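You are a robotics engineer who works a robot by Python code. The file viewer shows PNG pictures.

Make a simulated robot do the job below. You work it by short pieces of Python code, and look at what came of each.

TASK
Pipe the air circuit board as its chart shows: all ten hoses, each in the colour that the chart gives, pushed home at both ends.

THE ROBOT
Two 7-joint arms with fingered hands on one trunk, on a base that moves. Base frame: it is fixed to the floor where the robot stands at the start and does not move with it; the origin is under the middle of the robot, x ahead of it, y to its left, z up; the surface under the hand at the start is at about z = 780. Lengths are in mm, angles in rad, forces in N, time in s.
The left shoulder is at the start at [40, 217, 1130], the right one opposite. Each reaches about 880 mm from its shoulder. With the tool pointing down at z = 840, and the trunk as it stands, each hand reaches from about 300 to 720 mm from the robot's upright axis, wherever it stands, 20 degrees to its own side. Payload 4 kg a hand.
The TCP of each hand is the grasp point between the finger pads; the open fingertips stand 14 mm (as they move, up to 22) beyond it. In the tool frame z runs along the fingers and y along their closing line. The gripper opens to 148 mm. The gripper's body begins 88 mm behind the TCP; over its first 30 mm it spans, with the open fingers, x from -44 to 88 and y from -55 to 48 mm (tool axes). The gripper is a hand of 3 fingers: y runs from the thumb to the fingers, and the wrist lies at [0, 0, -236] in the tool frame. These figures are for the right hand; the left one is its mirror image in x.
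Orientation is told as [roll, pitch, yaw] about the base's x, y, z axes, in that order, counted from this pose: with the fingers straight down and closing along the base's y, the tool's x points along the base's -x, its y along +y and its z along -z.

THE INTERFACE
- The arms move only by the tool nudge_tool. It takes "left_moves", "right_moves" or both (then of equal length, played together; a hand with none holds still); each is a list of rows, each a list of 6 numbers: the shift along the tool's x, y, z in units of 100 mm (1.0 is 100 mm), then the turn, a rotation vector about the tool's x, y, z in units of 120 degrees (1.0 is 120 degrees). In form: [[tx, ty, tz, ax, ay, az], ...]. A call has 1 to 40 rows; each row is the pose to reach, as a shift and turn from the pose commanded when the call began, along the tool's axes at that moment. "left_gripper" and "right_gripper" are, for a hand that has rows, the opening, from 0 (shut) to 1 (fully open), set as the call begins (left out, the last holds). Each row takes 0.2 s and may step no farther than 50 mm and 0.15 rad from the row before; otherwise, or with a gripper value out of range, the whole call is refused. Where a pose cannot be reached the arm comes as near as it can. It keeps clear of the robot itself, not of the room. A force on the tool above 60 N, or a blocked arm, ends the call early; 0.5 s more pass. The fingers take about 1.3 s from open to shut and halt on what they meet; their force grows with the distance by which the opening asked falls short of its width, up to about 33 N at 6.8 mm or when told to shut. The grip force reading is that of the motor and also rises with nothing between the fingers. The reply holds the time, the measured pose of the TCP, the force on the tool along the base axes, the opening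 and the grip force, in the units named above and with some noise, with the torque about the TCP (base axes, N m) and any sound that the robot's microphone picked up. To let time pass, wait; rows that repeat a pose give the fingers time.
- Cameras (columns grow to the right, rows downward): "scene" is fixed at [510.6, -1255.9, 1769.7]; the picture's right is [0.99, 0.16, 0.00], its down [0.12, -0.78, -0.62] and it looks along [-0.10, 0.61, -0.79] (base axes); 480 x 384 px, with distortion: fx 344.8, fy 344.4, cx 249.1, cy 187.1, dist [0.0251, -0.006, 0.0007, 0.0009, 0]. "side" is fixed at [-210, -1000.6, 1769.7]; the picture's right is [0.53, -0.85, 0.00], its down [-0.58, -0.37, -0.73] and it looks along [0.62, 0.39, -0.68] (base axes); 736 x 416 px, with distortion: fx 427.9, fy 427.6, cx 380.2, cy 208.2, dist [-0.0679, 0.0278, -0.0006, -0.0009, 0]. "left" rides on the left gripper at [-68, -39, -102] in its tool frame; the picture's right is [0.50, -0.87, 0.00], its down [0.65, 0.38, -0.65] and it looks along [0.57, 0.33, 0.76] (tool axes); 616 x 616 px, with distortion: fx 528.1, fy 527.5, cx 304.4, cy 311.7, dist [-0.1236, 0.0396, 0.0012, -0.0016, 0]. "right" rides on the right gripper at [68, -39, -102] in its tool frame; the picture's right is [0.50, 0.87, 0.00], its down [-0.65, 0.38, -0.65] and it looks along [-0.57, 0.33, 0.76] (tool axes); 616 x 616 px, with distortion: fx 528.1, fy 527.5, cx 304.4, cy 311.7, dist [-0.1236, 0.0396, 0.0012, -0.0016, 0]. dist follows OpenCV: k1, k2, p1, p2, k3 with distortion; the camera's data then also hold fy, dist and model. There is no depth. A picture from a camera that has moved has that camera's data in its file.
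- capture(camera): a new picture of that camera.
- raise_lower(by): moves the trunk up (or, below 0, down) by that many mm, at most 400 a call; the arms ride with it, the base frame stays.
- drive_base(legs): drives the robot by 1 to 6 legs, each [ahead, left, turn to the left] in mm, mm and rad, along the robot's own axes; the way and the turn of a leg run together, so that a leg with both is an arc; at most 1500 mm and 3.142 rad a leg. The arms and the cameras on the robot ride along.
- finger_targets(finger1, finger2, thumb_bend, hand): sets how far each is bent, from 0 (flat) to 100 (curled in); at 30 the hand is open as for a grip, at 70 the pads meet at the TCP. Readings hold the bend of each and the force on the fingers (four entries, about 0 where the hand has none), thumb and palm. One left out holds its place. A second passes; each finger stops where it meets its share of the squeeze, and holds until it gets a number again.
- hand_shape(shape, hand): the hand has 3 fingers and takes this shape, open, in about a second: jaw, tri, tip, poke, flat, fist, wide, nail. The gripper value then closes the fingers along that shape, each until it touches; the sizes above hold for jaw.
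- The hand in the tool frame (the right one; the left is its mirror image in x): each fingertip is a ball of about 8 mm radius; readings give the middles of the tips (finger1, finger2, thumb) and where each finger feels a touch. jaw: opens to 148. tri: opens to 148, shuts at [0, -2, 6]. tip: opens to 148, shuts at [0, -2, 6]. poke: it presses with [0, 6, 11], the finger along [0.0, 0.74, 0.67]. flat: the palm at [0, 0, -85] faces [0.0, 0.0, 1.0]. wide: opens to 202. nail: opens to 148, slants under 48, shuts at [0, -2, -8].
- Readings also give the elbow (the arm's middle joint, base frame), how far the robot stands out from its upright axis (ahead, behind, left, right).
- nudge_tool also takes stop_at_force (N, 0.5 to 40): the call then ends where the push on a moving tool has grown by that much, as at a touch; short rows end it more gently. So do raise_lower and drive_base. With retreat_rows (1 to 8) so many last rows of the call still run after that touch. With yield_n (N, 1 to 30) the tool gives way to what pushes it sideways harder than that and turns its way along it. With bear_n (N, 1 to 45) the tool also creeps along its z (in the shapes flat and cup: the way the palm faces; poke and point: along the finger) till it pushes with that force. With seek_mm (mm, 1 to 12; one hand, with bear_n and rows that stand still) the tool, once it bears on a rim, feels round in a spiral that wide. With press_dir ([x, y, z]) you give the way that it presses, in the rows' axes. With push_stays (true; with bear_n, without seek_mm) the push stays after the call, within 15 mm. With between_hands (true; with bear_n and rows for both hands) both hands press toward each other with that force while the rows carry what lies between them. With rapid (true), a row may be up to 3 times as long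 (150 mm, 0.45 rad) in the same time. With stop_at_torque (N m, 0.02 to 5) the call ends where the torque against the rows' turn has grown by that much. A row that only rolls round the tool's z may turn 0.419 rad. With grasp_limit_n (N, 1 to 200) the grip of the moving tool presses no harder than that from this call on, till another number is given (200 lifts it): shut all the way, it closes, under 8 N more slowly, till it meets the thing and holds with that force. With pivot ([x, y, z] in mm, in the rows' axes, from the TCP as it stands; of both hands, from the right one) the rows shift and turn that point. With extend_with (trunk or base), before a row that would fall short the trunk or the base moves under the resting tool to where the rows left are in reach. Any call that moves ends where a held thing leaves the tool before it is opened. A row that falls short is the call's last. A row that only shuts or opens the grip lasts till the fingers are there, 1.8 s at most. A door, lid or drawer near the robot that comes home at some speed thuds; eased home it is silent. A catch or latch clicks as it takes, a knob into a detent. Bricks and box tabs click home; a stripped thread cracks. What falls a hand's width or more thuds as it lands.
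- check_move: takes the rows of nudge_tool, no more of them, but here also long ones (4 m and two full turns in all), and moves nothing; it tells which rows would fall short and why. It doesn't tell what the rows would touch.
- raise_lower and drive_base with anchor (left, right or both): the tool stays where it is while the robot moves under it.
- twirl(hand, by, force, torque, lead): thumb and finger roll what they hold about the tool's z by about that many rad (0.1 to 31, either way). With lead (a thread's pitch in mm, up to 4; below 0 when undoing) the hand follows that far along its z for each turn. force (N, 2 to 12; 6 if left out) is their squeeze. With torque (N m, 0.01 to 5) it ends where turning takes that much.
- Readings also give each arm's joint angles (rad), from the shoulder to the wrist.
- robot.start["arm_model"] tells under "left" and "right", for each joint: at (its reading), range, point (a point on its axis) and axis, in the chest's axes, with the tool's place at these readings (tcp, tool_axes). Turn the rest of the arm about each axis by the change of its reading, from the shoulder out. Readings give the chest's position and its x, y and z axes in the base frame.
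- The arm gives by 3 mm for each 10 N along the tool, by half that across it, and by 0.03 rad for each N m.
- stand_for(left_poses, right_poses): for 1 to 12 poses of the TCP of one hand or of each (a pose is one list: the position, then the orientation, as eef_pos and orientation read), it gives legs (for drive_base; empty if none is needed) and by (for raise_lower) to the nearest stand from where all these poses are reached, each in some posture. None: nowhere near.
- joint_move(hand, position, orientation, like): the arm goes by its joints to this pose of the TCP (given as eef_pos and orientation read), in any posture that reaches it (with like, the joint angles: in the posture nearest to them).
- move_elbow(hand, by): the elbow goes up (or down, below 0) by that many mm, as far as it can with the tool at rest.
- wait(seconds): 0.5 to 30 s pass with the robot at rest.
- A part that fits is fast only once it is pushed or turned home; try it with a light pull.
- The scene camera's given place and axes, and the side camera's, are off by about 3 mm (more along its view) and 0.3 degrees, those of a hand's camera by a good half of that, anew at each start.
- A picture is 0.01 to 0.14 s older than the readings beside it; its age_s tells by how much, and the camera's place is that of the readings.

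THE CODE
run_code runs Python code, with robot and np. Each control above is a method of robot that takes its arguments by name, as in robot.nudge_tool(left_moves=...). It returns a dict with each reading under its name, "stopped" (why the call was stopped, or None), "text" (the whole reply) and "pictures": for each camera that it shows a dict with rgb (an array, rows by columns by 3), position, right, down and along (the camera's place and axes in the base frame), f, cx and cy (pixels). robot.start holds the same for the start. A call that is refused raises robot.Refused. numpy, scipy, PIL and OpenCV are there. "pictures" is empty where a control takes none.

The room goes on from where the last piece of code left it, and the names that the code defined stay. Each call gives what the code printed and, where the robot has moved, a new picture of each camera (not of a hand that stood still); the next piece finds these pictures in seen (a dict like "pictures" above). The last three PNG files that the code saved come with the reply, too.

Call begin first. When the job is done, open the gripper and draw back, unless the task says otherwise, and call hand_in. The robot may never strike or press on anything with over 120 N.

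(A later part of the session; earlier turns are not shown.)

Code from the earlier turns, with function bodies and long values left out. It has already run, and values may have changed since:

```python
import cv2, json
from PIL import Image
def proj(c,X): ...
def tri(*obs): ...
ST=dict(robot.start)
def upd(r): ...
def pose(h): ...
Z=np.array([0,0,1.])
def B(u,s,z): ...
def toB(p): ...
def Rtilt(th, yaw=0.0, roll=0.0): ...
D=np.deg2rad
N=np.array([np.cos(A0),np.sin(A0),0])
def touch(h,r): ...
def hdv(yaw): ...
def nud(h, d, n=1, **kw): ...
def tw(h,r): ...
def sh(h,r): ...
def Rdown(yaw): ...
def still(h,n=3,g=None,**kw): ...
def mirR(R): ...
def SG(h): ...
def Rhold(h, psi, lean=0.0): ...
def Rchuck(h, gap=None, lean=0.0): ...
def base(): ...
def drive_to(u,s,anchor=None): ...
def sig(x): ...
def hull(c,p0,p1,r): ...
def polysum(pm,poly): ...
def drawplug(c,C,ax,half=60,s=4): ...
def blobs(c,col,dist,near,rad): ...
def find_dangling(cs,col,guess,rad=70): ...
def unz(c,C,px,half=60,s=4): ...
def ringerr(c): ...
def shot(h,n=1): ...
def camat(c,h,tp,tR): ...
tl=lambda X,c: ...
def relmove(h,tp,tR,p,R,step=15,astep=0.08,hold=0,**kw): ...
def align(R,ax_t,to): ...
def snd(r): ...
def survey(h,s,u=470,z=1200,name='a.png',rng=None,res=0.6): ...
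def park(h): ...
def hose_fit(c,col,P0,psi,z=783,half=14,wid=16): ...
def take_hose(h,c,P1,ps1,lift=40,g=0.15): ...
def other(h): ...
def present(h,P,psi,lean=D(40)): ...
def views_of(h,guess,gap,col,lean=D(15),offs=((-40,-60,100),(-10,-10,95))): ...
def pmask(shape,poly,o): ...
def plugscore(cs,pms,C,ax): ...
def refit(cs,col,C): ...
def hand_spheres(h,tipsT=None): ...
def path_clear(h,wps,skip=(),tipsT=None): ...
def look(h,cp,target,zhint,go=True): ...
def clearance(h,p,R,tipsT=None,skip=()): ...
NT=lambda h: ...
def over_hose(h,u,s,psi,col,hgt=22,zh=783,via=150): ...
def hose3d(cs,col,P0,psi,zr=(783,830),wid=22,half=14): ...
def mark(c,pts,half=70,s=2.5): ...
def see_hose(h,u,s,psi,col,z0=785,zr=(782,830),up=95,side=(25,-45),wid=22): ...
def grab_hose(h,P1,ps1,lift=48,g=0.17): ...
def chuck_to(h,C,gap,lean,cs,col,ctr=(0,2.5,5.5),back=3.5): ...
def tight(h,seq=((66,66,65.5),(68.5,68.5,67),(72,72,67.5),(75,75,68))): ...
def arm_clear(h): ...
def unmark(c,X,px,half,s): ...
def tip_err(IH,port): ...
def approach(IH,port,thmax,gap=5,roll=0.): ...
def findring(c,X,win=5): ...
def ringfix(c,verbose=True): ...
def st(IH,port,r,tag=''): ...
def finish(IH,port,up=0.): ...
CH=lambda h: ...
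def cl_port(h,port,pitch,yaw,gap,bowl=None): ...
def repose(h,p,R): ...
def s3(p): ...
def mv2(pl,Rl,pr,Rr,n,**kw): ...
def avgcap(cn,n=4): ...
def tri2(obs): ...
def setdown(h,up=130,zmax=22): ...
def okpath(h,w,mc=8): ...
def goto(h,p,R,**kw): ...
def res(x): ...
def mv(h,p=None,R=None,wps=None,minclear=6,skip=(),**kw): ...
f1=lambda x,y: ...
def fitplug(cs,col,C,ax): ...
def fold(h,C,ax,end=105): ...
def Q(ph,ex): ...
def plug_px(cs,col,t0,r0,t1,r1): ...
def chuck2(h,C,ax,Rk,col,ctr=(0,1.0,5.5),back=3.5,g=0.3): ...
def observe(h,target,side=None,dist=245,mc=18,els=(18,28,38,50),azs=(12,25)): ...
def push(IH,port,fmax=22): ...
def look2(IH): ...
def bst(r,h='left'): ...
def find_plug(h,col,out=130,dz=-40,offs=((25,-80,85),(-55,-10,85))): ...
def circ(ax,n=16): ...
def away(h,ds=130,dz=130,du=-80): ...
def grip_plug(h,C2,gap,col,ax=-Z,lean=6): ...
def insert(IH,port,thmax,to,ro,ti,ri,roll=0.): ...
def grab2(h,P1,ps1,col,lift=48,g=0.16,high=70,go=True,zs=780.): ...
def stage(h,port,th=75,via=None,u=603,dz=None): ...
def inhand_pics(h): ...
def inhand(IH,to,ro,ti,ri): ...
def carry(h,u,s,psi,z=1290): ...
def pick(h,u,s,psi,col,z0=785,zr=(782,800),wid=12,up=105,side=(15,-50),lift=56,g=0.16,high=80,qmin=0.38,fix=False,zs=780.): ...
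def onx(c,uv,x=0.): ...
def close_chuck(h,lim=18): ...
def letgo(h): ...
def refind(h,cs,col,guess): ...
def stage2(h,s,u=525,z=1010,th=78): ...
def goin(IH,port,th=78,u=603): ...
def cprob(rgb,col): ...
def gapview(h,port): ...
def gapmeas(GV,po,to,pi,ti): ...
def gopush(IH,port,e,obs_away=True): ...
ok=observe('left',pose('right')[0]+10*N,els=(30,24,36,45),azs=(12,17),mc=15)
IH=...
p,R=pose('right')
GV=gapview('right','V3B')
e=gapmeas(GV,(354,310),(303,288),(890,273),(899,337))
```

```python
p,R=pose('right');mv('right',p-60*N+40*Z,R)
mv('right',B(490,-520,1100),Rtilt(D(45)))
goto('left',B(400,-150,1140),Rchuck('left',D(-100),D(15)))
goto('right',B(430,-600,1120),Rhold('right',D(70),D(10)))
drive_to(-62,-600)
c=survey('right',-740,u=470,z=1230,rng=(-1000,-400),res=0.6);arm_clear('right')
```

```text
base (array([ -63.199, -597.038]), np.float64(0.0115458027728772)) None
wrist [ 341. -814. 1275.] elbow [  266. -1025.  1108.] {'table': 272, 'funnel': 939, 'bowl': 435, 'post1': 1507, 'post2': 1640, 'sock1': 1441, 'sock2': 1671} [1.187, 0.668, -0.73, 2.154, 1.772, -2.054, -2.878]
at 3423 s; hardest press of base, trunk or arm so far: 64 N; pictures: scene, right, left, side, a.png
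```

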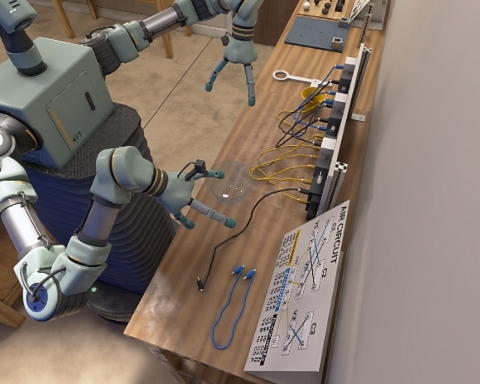

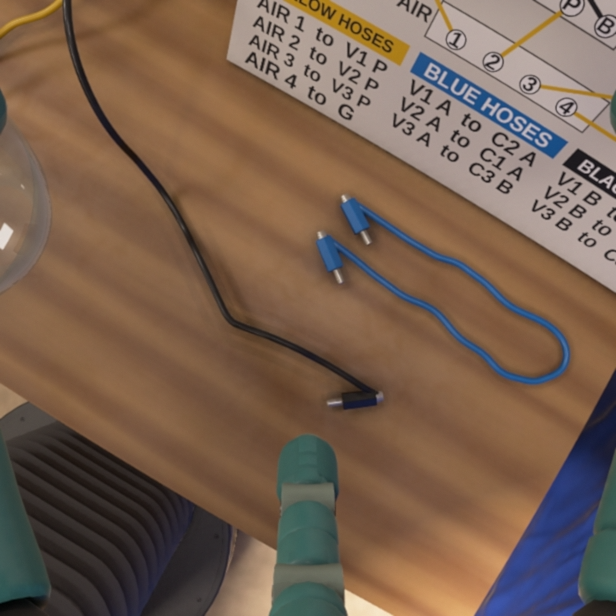

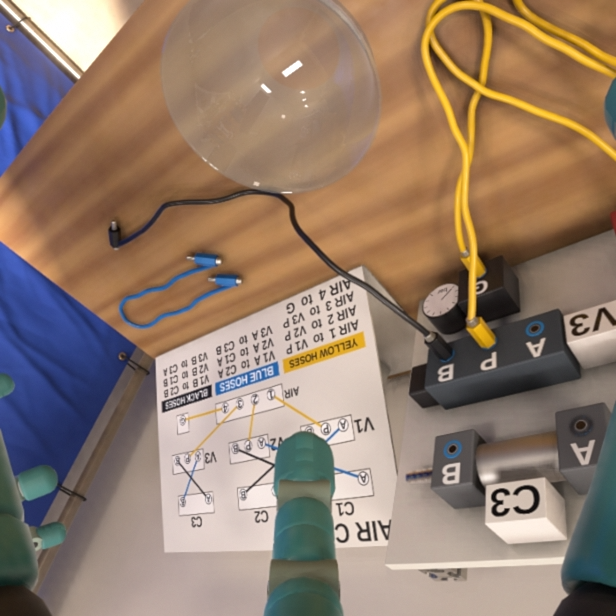

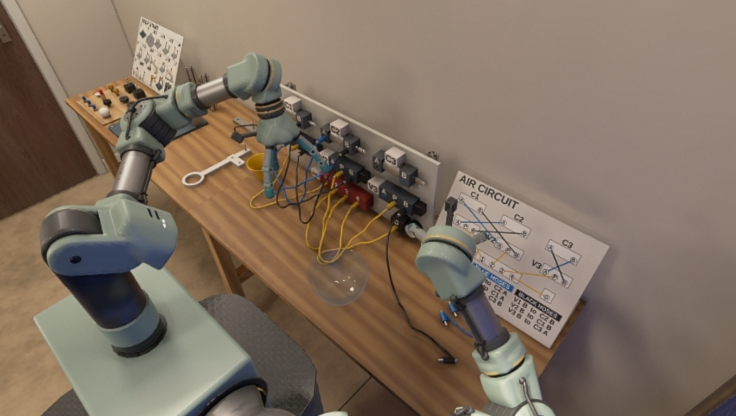

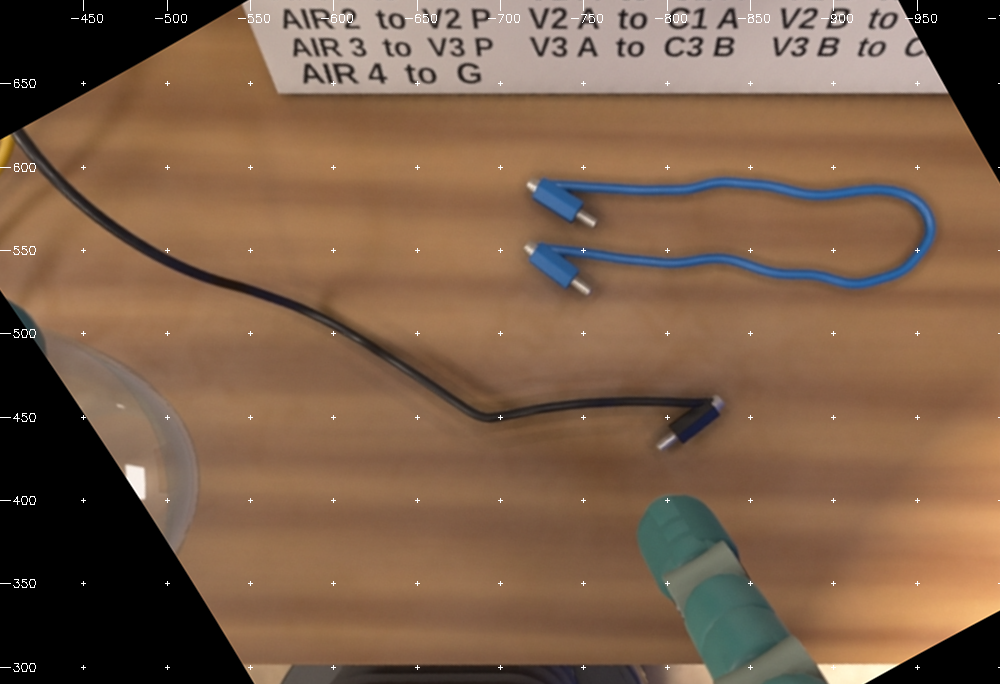

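```python
goto('right',B(500,-800,1060),Rhold('right',D(60)))
ok=pick('right',541,-852,79,'b',wid=8,up=115,lift=56,side=(35,-30));print(ok);arm_clear('right')
```

```text
hose [ 540.2 -851.8  784.2] psi 73 pitch 1 q 0.57
fine [ 0.  0. -0.] 0.77 
shut w 3.5 [73.0, 73.0, 62.0] z 780.8
lifted w 2.9 [73.0, 73.0, 63.0] None [] HELD
True
wrist [ 535. -853. 1071.] elbow [ 285. -987. 1086.] {'table': 246, 'funnel': 880, 'bowl': 328, 'post1': 1483, 'post2': 1622, 'sock1': 1409, 'sock2': 1649} [1.22, 0.571, -1.278, 1.215, 1.862, -1.885, -1.627]
at 3448 s; hardest press of base, trunk or arm so far: 64 N; pictures: scene, right, side, a.png, b.png
```

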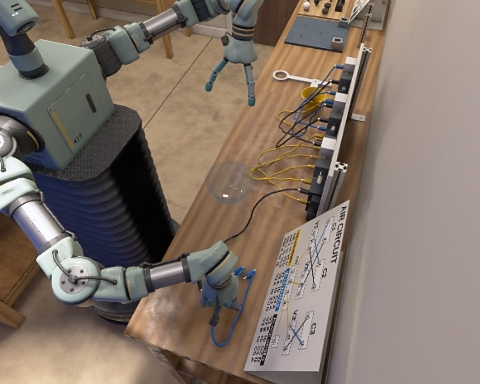

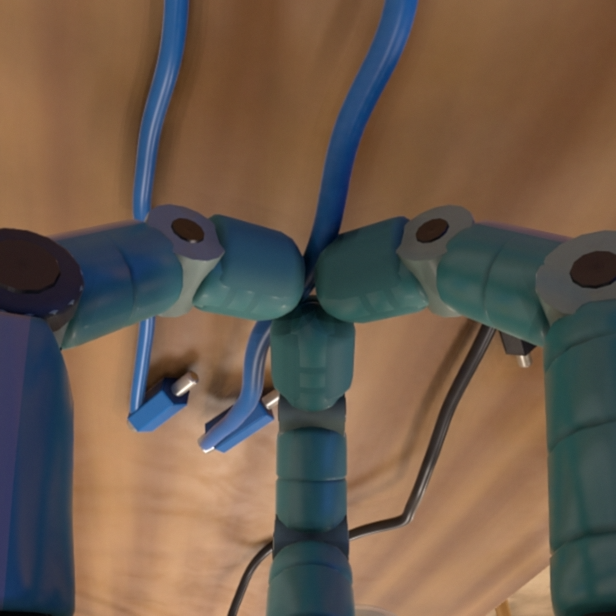

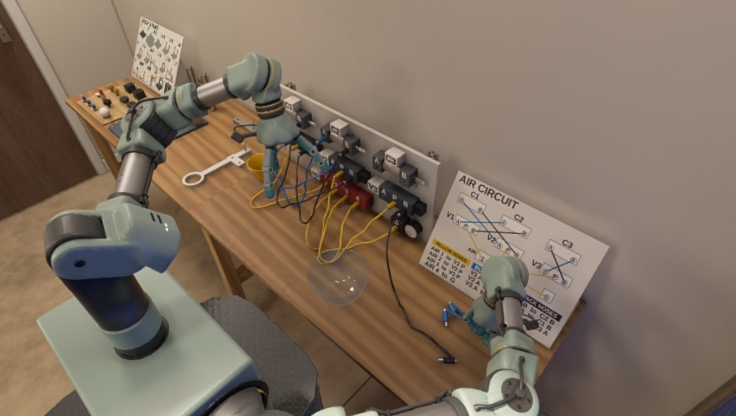

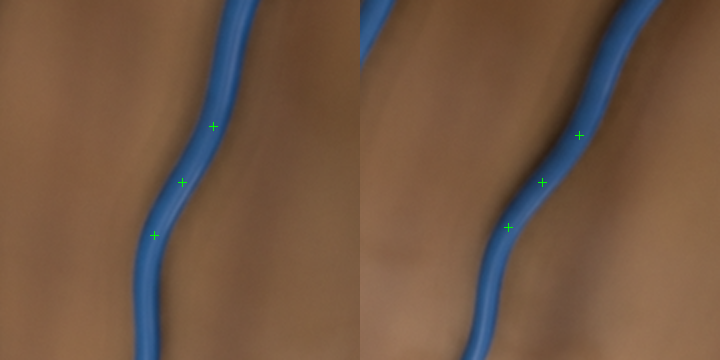

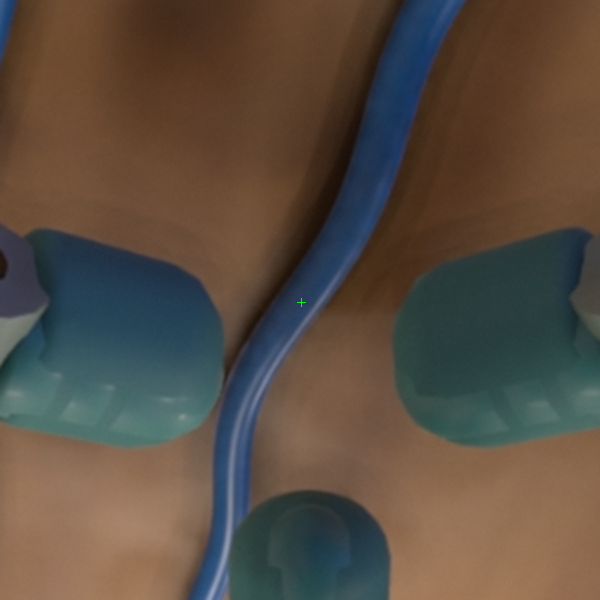

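```python
carry('right',480,-780,80,z=1290);arm_clear('right')
upd(robot.wait(seconds=1.0))
drive_to(-62,-330)
mv('left',B(400,160,1250),Rchuck('left',D(-100),D(15)))
mv('right',wps=[(B(385,-130,1290),Rhold('right',D(85),D(35)))],step=15,astep=0.06)
upd(robot.wait(seconds=1))
```

```text
carry [ 481. -780. 1291.] [-154.1, -582.0, 1324.6] [73.0, 74.0, 63.0]
wrist [ 464. -878. 1505.] elbow [  269. -1037.  1377.] {'table': 542, 'funnel': 1087, 'bowl': 647, 'post1': 1599, 'post2': 1731, 'sock1': 1566, 'sock2': 1789} [1.705, 0.724, -1.178, 1.501, 2.578, -2.072, -1.377]
base (array([ -55.694, -332.838]), np.float64(0.008545802772877198)) None
at 3471 s; hardest press of base, trunk or arm so far: 64 N; pictures: scene, right, left, side
```

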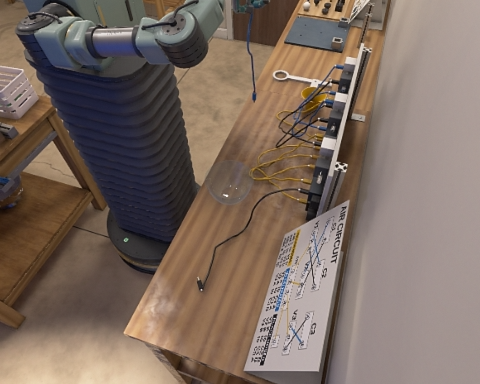

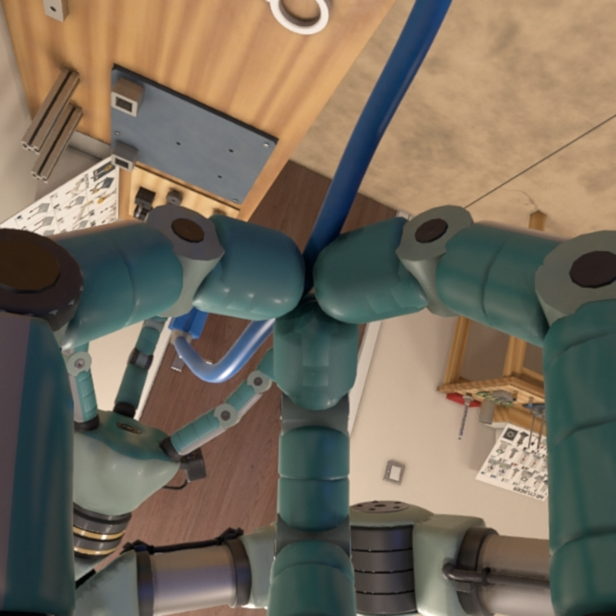

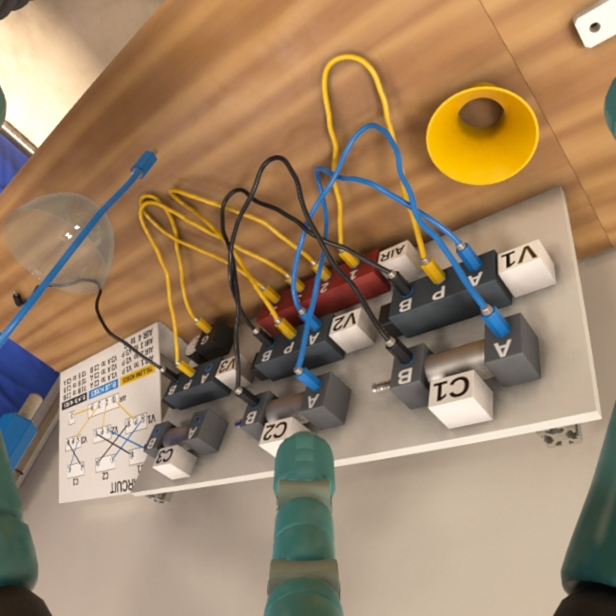

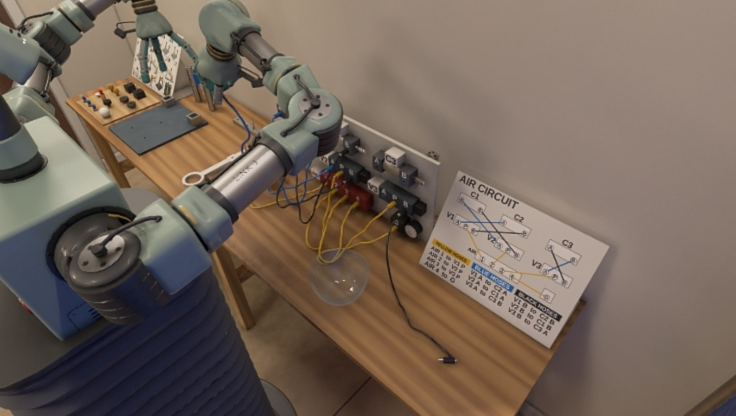

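```python
X,e=tri((seen['scene'],(254,103)),(shot('left'),(153,153)));print(toB(X),e)
upd(robot.raise_lower(by=float(1200-ST['chest position'][2])))
Xb=toB(X);du=np.clip(365-Xb[0],-40,40);ds=np.clip(-115-Xb[1],-40,40)
mv('right',B(385+du,-130+ds,1290-(Xb[2]-790)),Rhold('right',D(85),D(35)),step=12)
mv('left',B(430,110,1120),Rchuck('left',D(-100),D(15)))
present('right',B(395,-285,990),D(85))
upd(robot.wait(seconds=1))
cs,C,C2,ax,gap=find_plug('left','b',out=125,dz=-10)
```

```text
[ 394.257 -140.591  931.905] [1.68, 1.68]
plug [ 395.7 -157.5  980.6] q 0.78
free fit [ 395.7 -157.5  981.2] [ 0.034 -0.053 -0.998] 0.81 gap -90 out 128
at 3490 s; hardest press of base, trunk or arm so far: 64 N; pictures: scene, right, left, side, a.png
```

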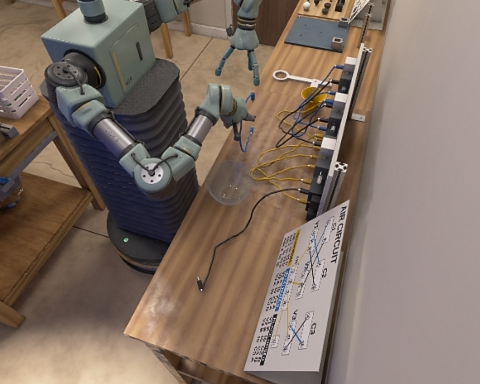

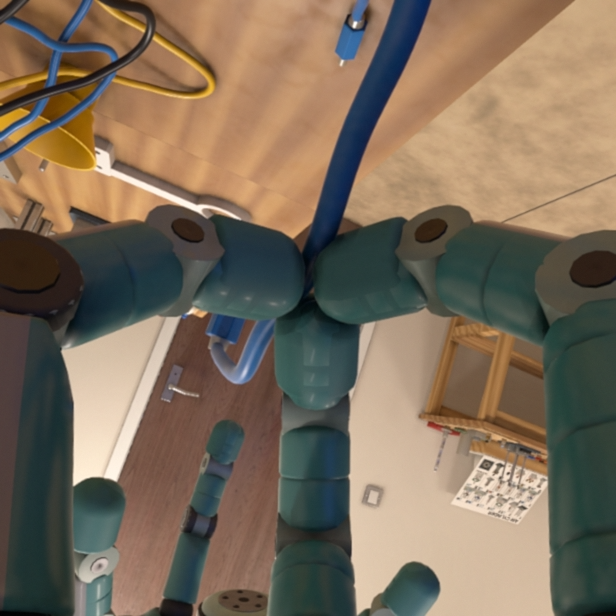

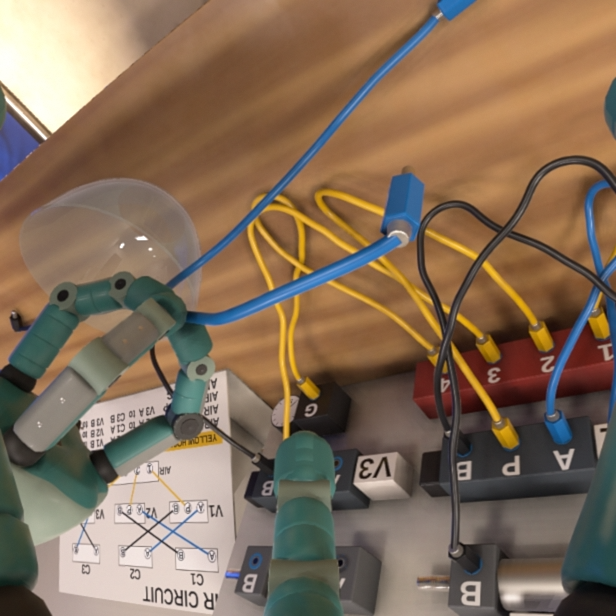

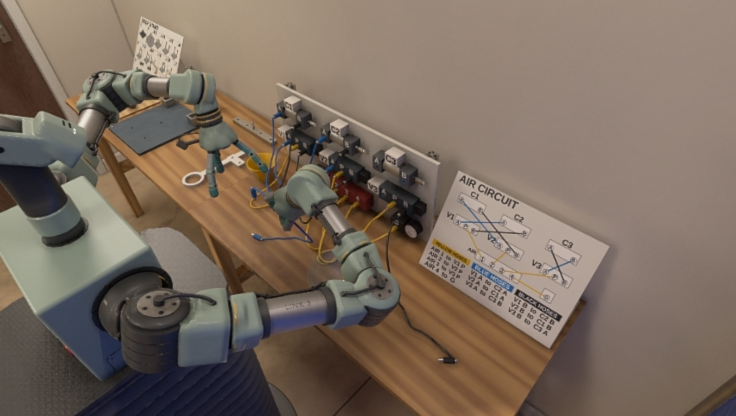

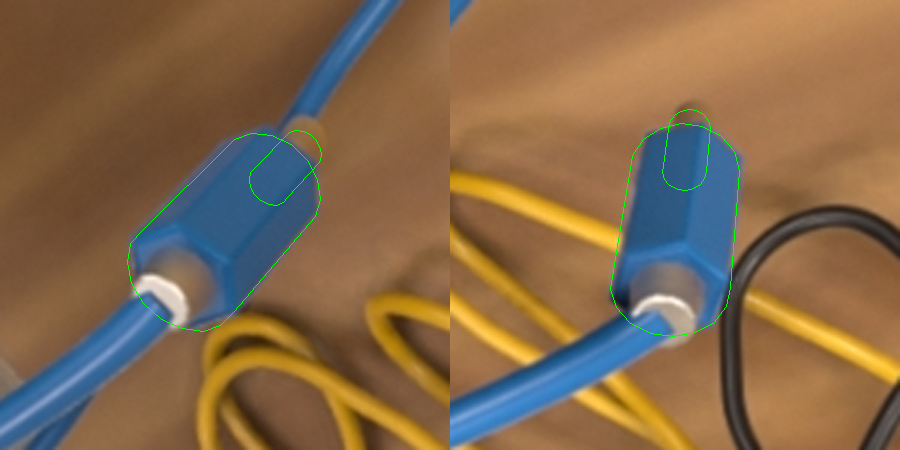

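```python
ok=grip_plug('left',C2,gap,'b',lean=7);print(ok)
assert ok
mv('right',B(420,-560,1130),Rhold('right',D(85),D(20)))
p,R=pose('left');mv('left',B(450,-260,1020),R,step=15)
drive_to(-62,-470,anchor='left')
mv('left',B(490,-330,1020),Rtilt(D(12)),step=15,astep=0.07)
stage('left','V3A',th=72,via=-370)
ok=observe('right',pose('left')[0]+10*N,els=(28,34,45))
IH=inhand_pics('left')
```

```text
near shift [-0.2  0.1] 0.68
4 [3.7, 3.7, 0.0, 0.0, 3.2, 0.0] 10.5
[14.9, 15.0, 0.0, 0.0, 14.8, 0.1] [[-9.6, 5.7, 3.9], [12.9, 7.4, 4.8], [0.1, -11.0, 4.9]] 11.2
held 11.2 [14.9, 14.9, 0.0, 0.0, 14.7, 0.0]
True
base (array([ -62.686, -470.401]), np.float64(0.006545802772877196)) None
wrist [ 378. -394. 1016.] elbow [ 278. -130. 1042.] {'table': 191, 'funnel': 321, 'bowl': 98, 'post1': 855, 'post2': 980, 'sock1': 754, 'sock2': 974} [1.059, 0.41, -1.466, 1.745, 0.295, -1.573, -1.168]
observer el 28 az 12 [ 591. -497.  992.]
wrist [ 574. -580. 1211.] elbow [ 339. -738. 1180.] {'table': 345, 'funnel': 672, 'bowl': 290, 'post1': 1225, 'post2': 1362, 'sock1': 1175, 'sock2': 1408} [1.482, 0.227, -1.307, 0.949, 2.096, -1.707, -1.189]
at 3531 s; hardest press of base, trunk or arm so far: 64 N; pictures: scene, right, left, side, c.png, b.png, a.png
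```

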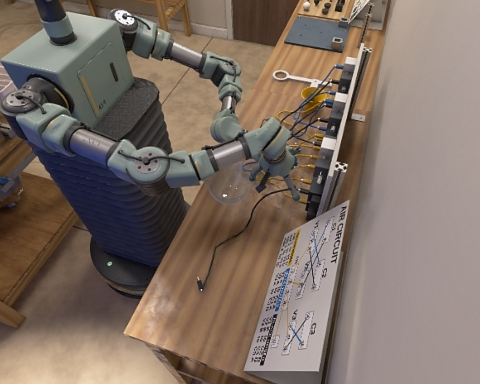

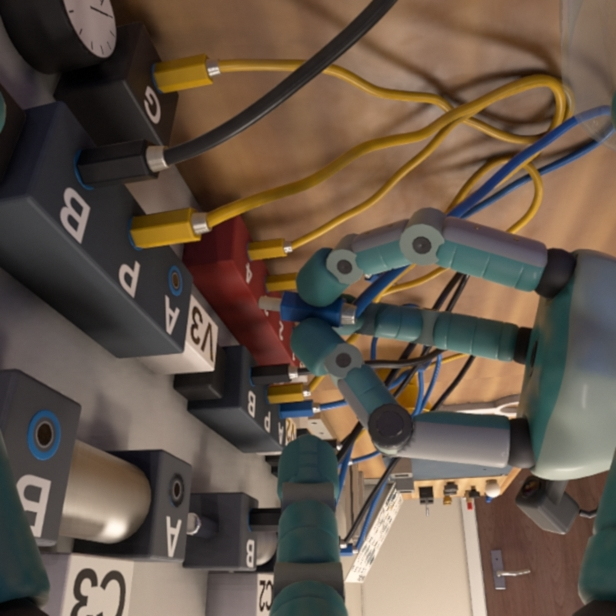

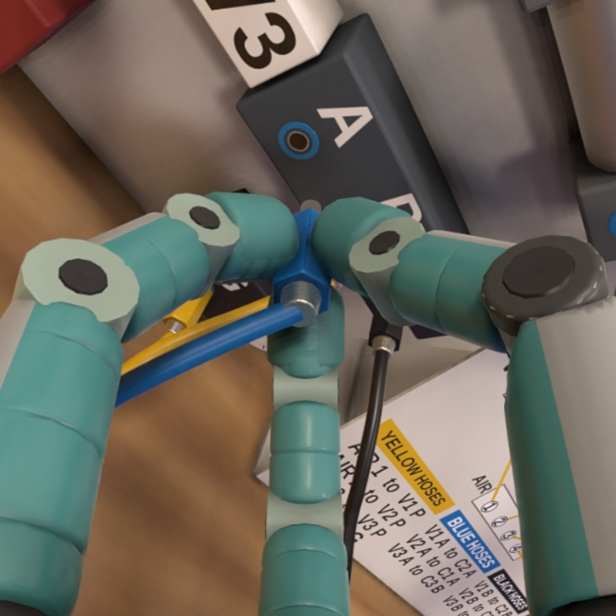

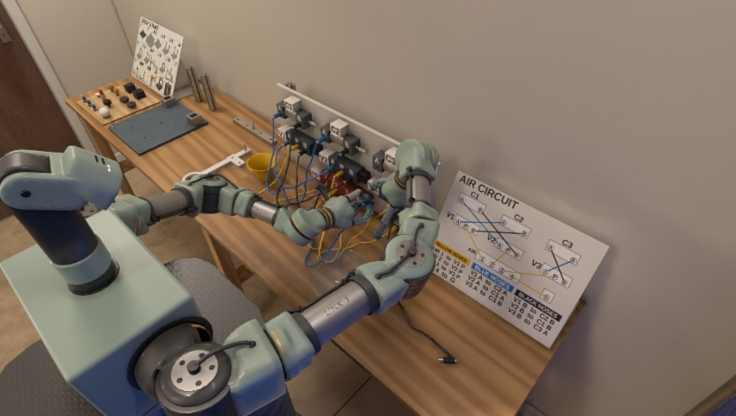

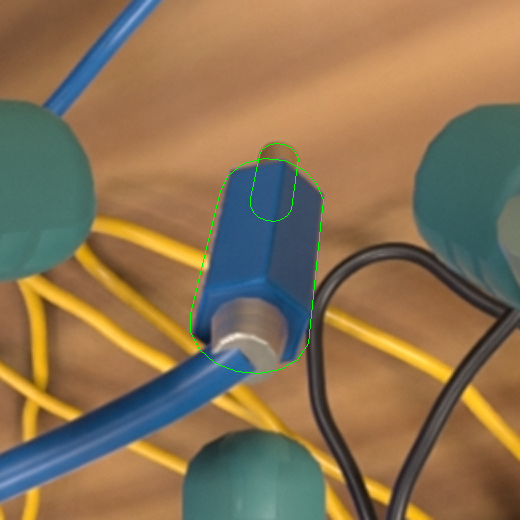

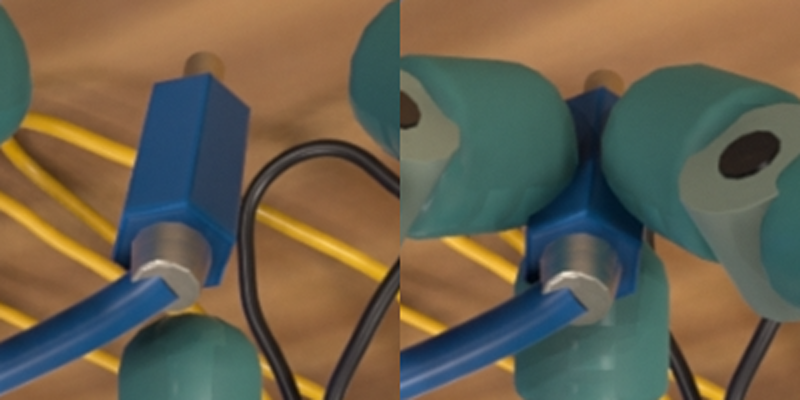

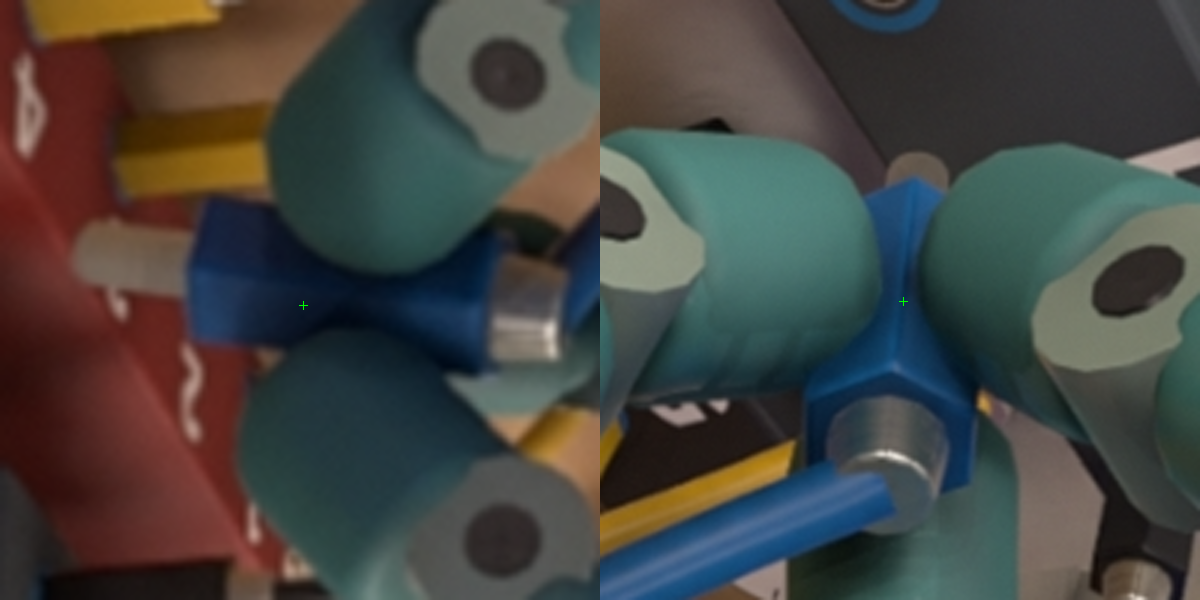

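```python
inhand(IH,(77,252),(564,316),(916,175),(886,491))
approach(IH,'V3A',D(82))
GV=gapview('left','V3A')
```

```text
right ['C3B', 'V3A'] shift [ 0.9 -0.   0.4] rms 0.12
  left ['V3A'] shift [-0.3 -1.7  0. ] rms 0.13
tip [ 1.4 -0.9 35.9] rear [  0.4   1.8 -11.3] len 47.4 err 0.19 0.23 ax [ 0.021 -0.057  0.998]
plug pitch down 4.7 clear ('plugs', 14.6) ('plugs', 6.4)
  left ['V3A'] shift [-0.9 -1.  -0.7] rms 0.12
tip-port [-6.1 -0.7  0.3]
no rings
tip-port [-5.7  1.2  0. ]
wrist [ 410. -394.  954.] elbow [ 277. -158. 1023.] {'table': 129, 'funnel': 329, 'bowl': 36, 'post1': 880, 'post2': 1005, 'sock1': 775, 'sock2': 997} [1.026, 0.344, -1.538, 1.482, -0.037, -1.384, -1.03]
at 3536 s; hardest press of base, trunk or arm so far: 64 N; pictures: scene, left, side, a.png
```

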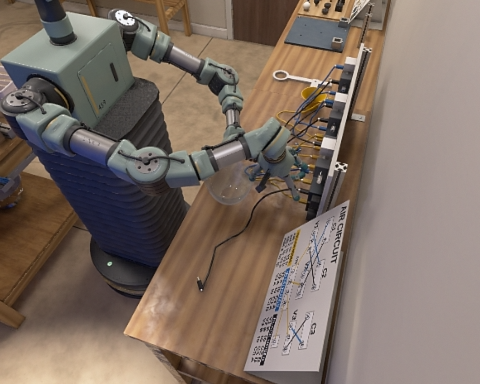

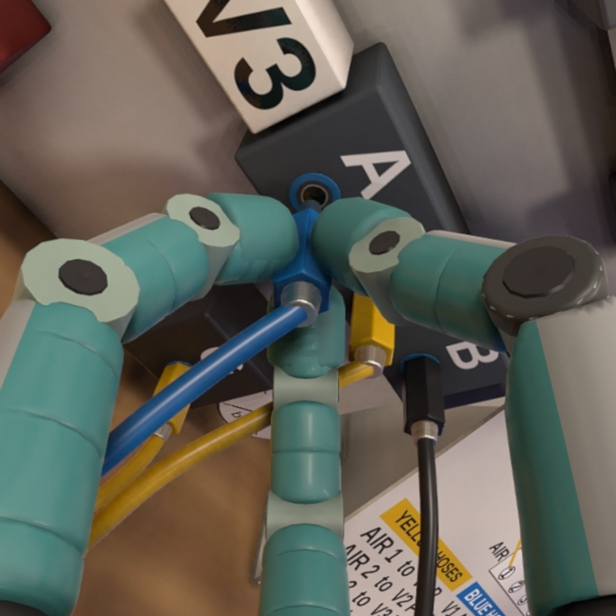

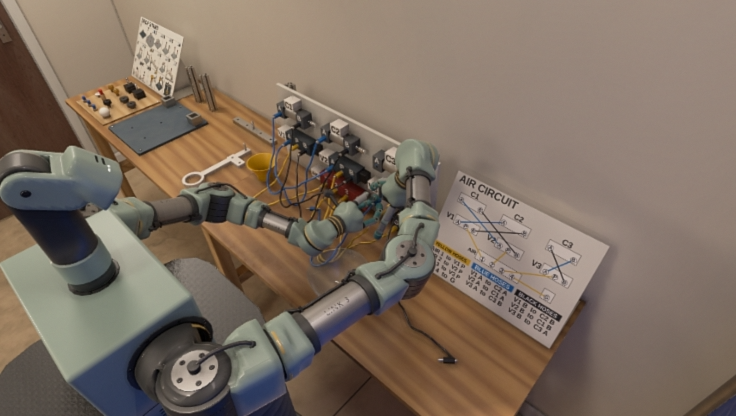

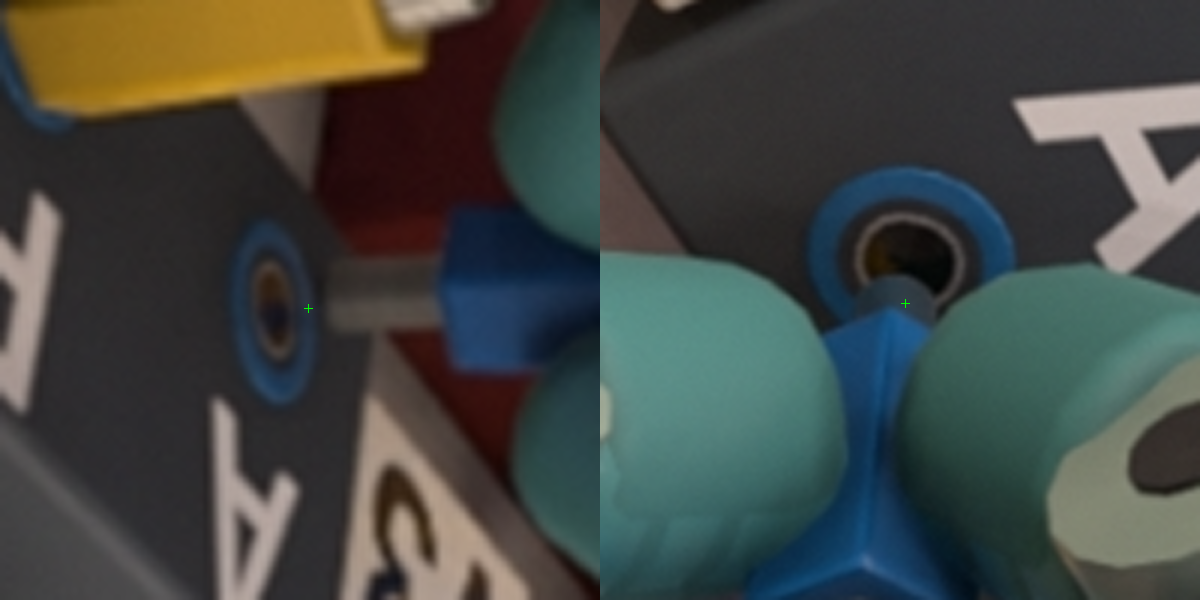

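```python
e=gapmeas(GV,(274,312),(326,296),(910,260),(894,305))
print(gopush(IH,'V3A',e))
```

```text
tip-port direct [-5.  -0.4 -0.8] [0.58, 0.58] [0.48, 0.48]
enter [2.5 1.4 1. ] F [ 0.6  0.2 -0.5] ff [15.9, 15.9, 14.6]  
level [2.3 2.  0. ] F [-3.5  0.   1.2] ff [16.0, 16.1, 15.6]  
level [ 4.8  2.2 -0.6] F [-3.9  0.3  1.4] ff [16.1, 16.2, 16.7]  
push [ 6.3  1.7 -1. ] F [-4.9  0.3  1.4] ff [16.3, 16.2, 16.7]  
push [ 6.5  1.8 -1.2] F [-6.1  0.4  1.9] ff [16.2, 16.4, 17.1]  
push [ 8.6  1.9 -1. ] F [-8.5  0.3  2.7] ff [16.9, 16.8, 17.4]  
push [ 8.6  1.6 -1. ] F [-10.2   0.7   2. ] ff [17.7, 17.2, 17.8]  
push [11.3  1.6 -1.5] F [-12.1   0.1   1.3] ff [18.2, 17.8, 18.3]  
push [13.7  2.5 -1.4] F [-10.8   0.7   1.2] ff [18.2, 18.1, 18.6] snap 
True
unload [11.7  1.3 -0.6] F [-2.3 -0.9 -2.3] ff [18.0, 18.0, 15.6]  
pull [11.2  1.2 -0.6] F [ 5.2  0.8 -2.3] ff [17.0, 16.5, 14.7]  
HELD

True
at 3554 s; hardest press of base, trunk or arm so far: 64 N; pictures: scene, right, left, side, a.png
```

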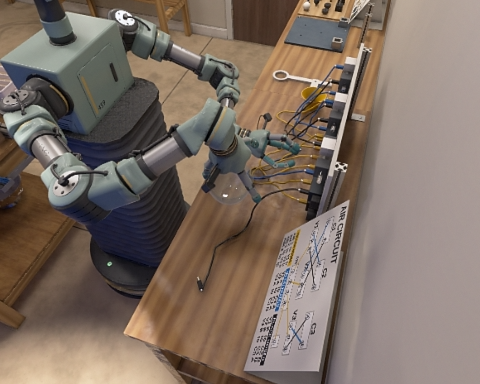

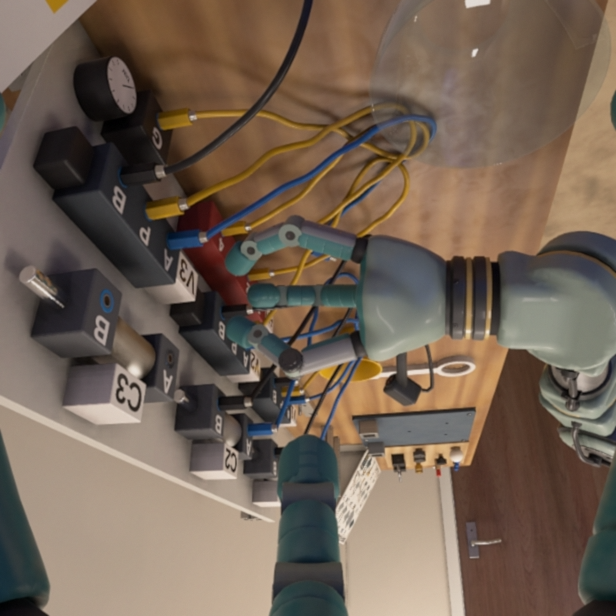

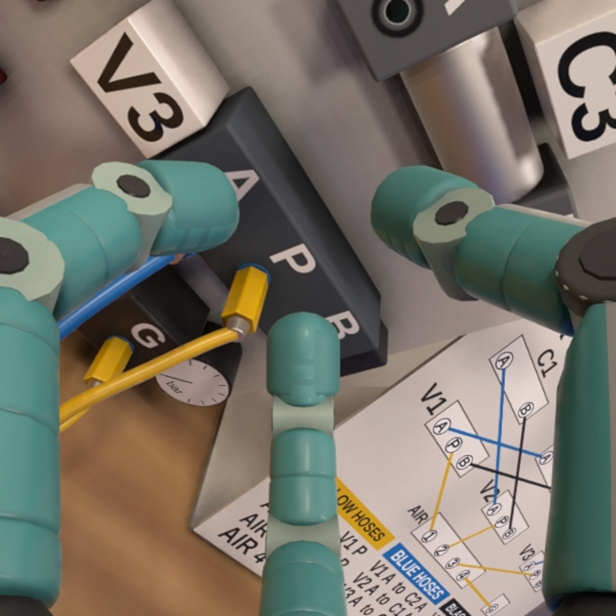

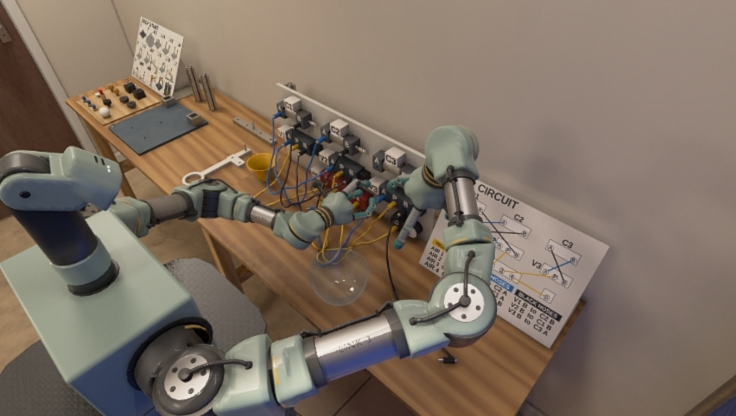

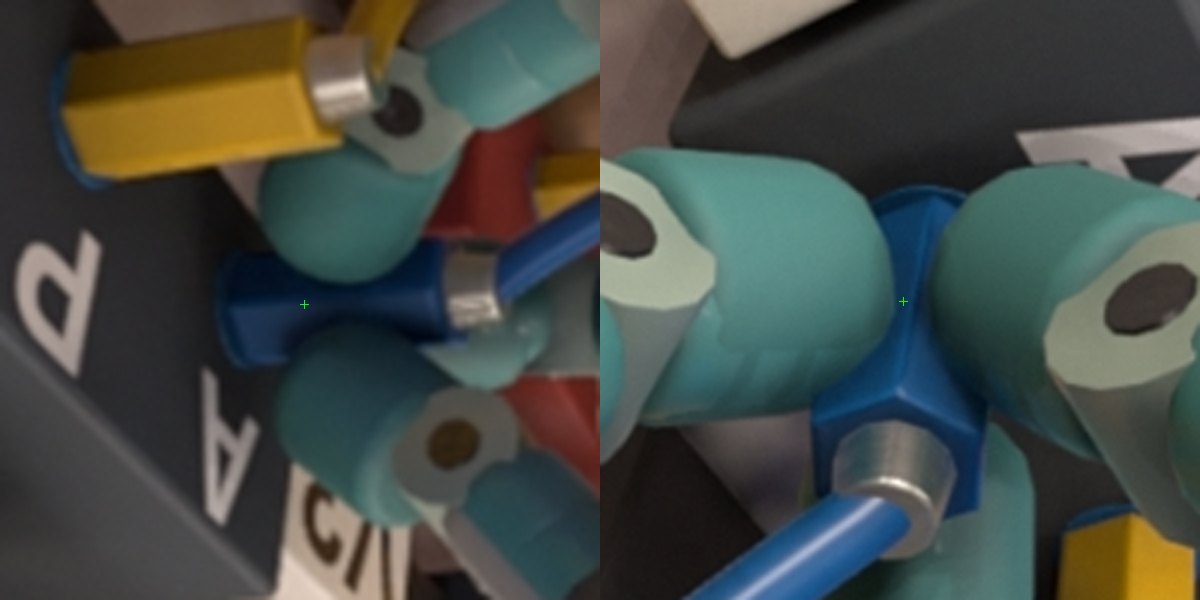

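```python
p,R=pose('left');mv('left',p-70*N+40*Z,R)
mv('left',B(470,-320,1100),Rtilt(D(45)))
c=survey('left',-270,u=450,z=1200,rng=(-560,60),res=0.5)
```

```text
at 3563 s; hardest press of base, trunk or arm so far: 64 N; pictures: scene, left, side, a.png
```

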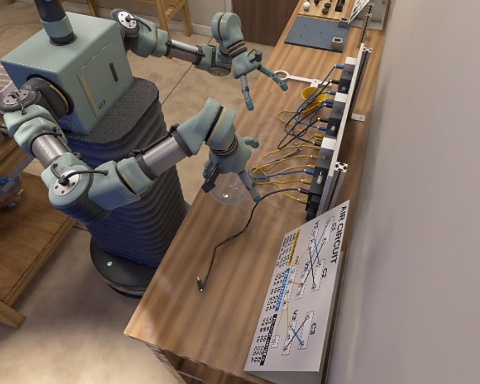

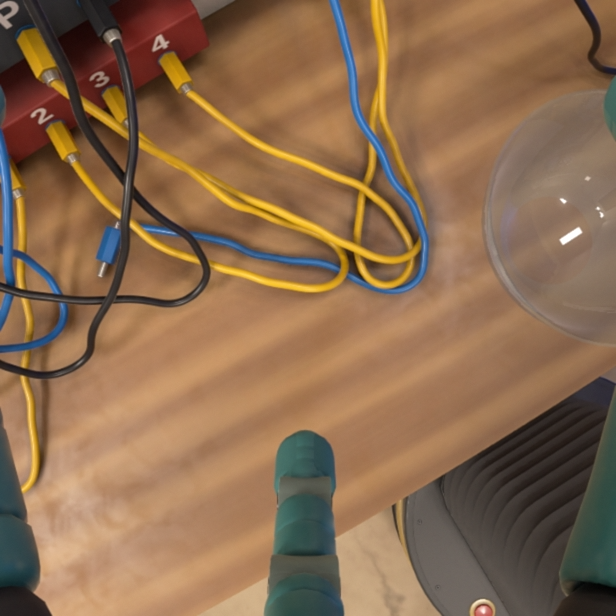

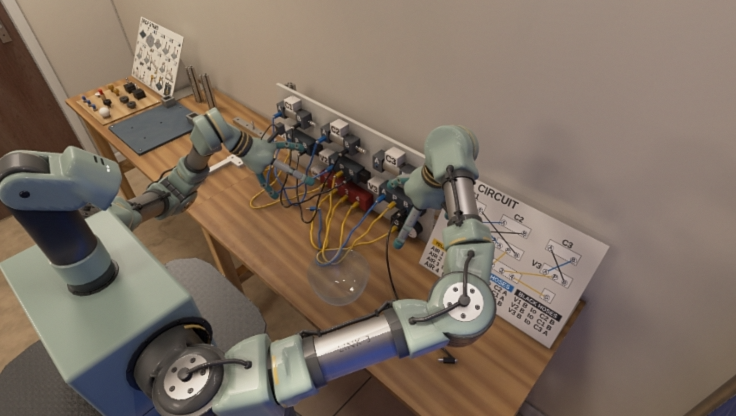

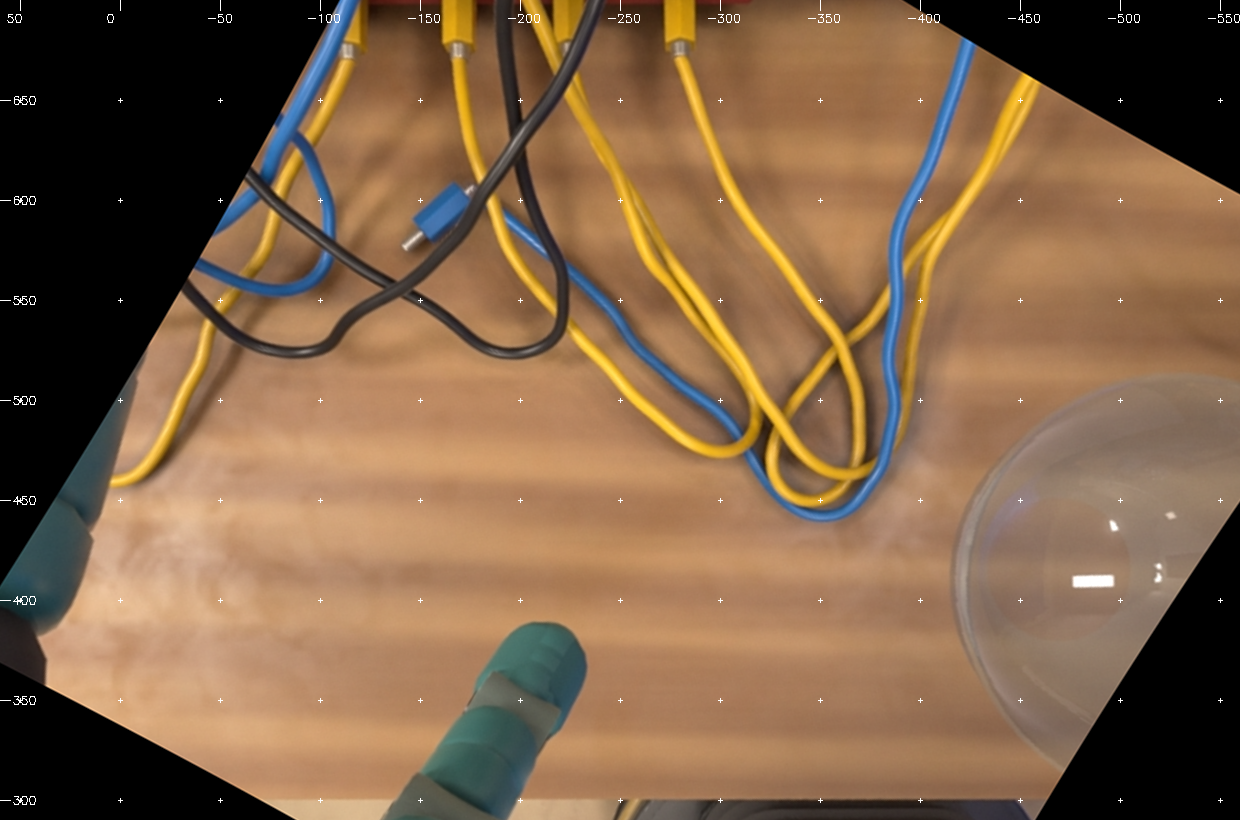

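```python
c1=survey('left',-330,u=520,z=1200,name=None)
cr=shot('right')
Image.fromarray(np.hstack([c1['rgb'],cr['rgb']])).save('a.png')
def trace(cs,col,u,s0,z0,ds=45,dz=60):
    pms=[cv2.GaussianBlur(cprob(c['rgb'],col),(0,0),1.5) for c in cs]
    S,Zz=np.meshgrid(np.arange(s0-ds,s0+ds,1.),np.arange(max(782,z0-dz),z0+dz,1.))
    P=np.array([B(u,s,z) for s,z in zip(S.ravel(),Zz.ravel())]);sc=np.ones(len(P))
    for c,pm in zip(cs,pms):
        uv=proj(c,P).reshape(-1,2);x=np.clip(uv[:,0].round().astype(int),0,615);y=np.clip(uv[:,1].round().astype(int),0,615);sc*=pm[y,x]
    out=[]
    for k in range(3):
        i=np.argmax(sc)
        if sc[i]<0.3: break
        m=np.hypot(S.ravel()-S.ravel()[i],Zz.ravel()-Zz.ravel()[i])<8;w=sc*m
        out.append((round(float(w@S.ravel()/w.sum())),round(float(w@Zz.ravel()/w.sum()))));sc[m]=0
    return out
for u in (635,620,600,580,560,540,520,500):
    print(u,'b',trace([c1,cr],'b',u,-395,860,30,70),'y',trace([c1,cr],'y',u,-420,860,45,70))
```

```text
left hand would fall short: row 3 (row 3: joint 6, 7 at its end (1 is at the shoulder); short by 5.0 mm and 0.0 rad; another posture of the arm reaches the last pose; with extend_with the robot looks for a place from which the rows are in reach)
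Traceback (most recent call last):
  File "code299", line 3, in <module>
    Image.fromarray(np.hstack([c1['rgb'],cr['rgb']])).save('a.png')
                               ~~^^^^^^^
TypeError: 'NoneType' object is not subscriptable
at 3563 s; hardest press of base, trunk or arm so far: 64 N; pictures: scene, side
```

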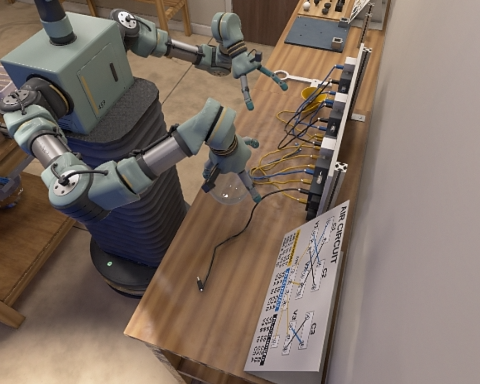

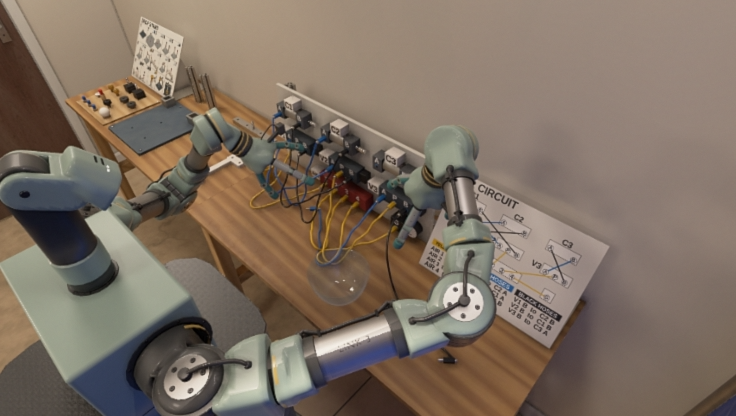

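```python
c1=shot('left');cr=shot('right')
Image.fromarray(np.hstack([c1['rgb'],cr['rgb']])).save('a.png')
def trace(cs,col,u,s0,z0,ds=45,dz=60):
    pms=[cv2.GaussianBlur(cprob(c['rgb'],col),(0,0),1.5) for c in cs]
    S,Zz=np.meshgrid(np.arange(s0-ds,s0+ds,1.),np.arange(max(782,z0-dz),z0+dz,1.))
    P=np.array([B(u,s,z) for s,z in zip(S.ravel(),Zz.ravel())]);sc=np.ones(len(P))
    for c,pm in zip(cs,pms):
        uv=proj(c,P).reshape(-1,2);x=np.clip(uv[:,0].round().astype(int),0,615);y=np.clip(uv[:,1].round().astype(int),0,615);sc*=pm[y,x]*(uv.min(1)>=0)*(uv.max(1)<616)
    out=[]
    for k in range(3):
        i=np.argmax(sc)
        if sc[i]<0.3: break
        m=np.hypot(S.ravel()-S.ravel()[i],Zz.ravel()-Zz.ravel()[i])<8;w=sc*m
        out.append((round(float(w@S.ravel()/w.sum())),round(float(w@Zz.ravel()/w.sum()))));sc[m]=0
    return out
for u in (635,620,600,580,560,540,520,500,480,460):
    print(u,'b',trace([c1,cr],'b',u,-390,850,35,70),'y',trace([c1,cr],'y',u,-410,850,50,70))
```

```text
635 b [] y [(-435, 810), (-440, 817)]
620 b [(-384, 886)] y [(-430, 808), (-435, 816)]
600 b [(-382, 872)] y [(-410, 854), (-413, 862)]
580 b [(-377, 855)] y [(-394, 893), (-400, 832), (-403, 800)]
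560 b [(-372, 840), (-358, 918)] y [(-390, 819), (-382, 862), (-379, 909)]
540 b [(-376, 827)] y [(-374, 786), (-392, 806), (-368, 887)]
520 b [(-375, 815), (-362, 871)] y [(-362, 910), (-391, 796), (-371, 869)]
500 b [(-380, 805)] y [(-362, 813), (-362, 823), (-377, 837)]
480 b [(-380, 797)] y [(-362, 825)]
460 b [(-374, 790)] y []
at 3563 s; hardest press of base, trunk or arm so far: 64 N; pictures: a.png
```

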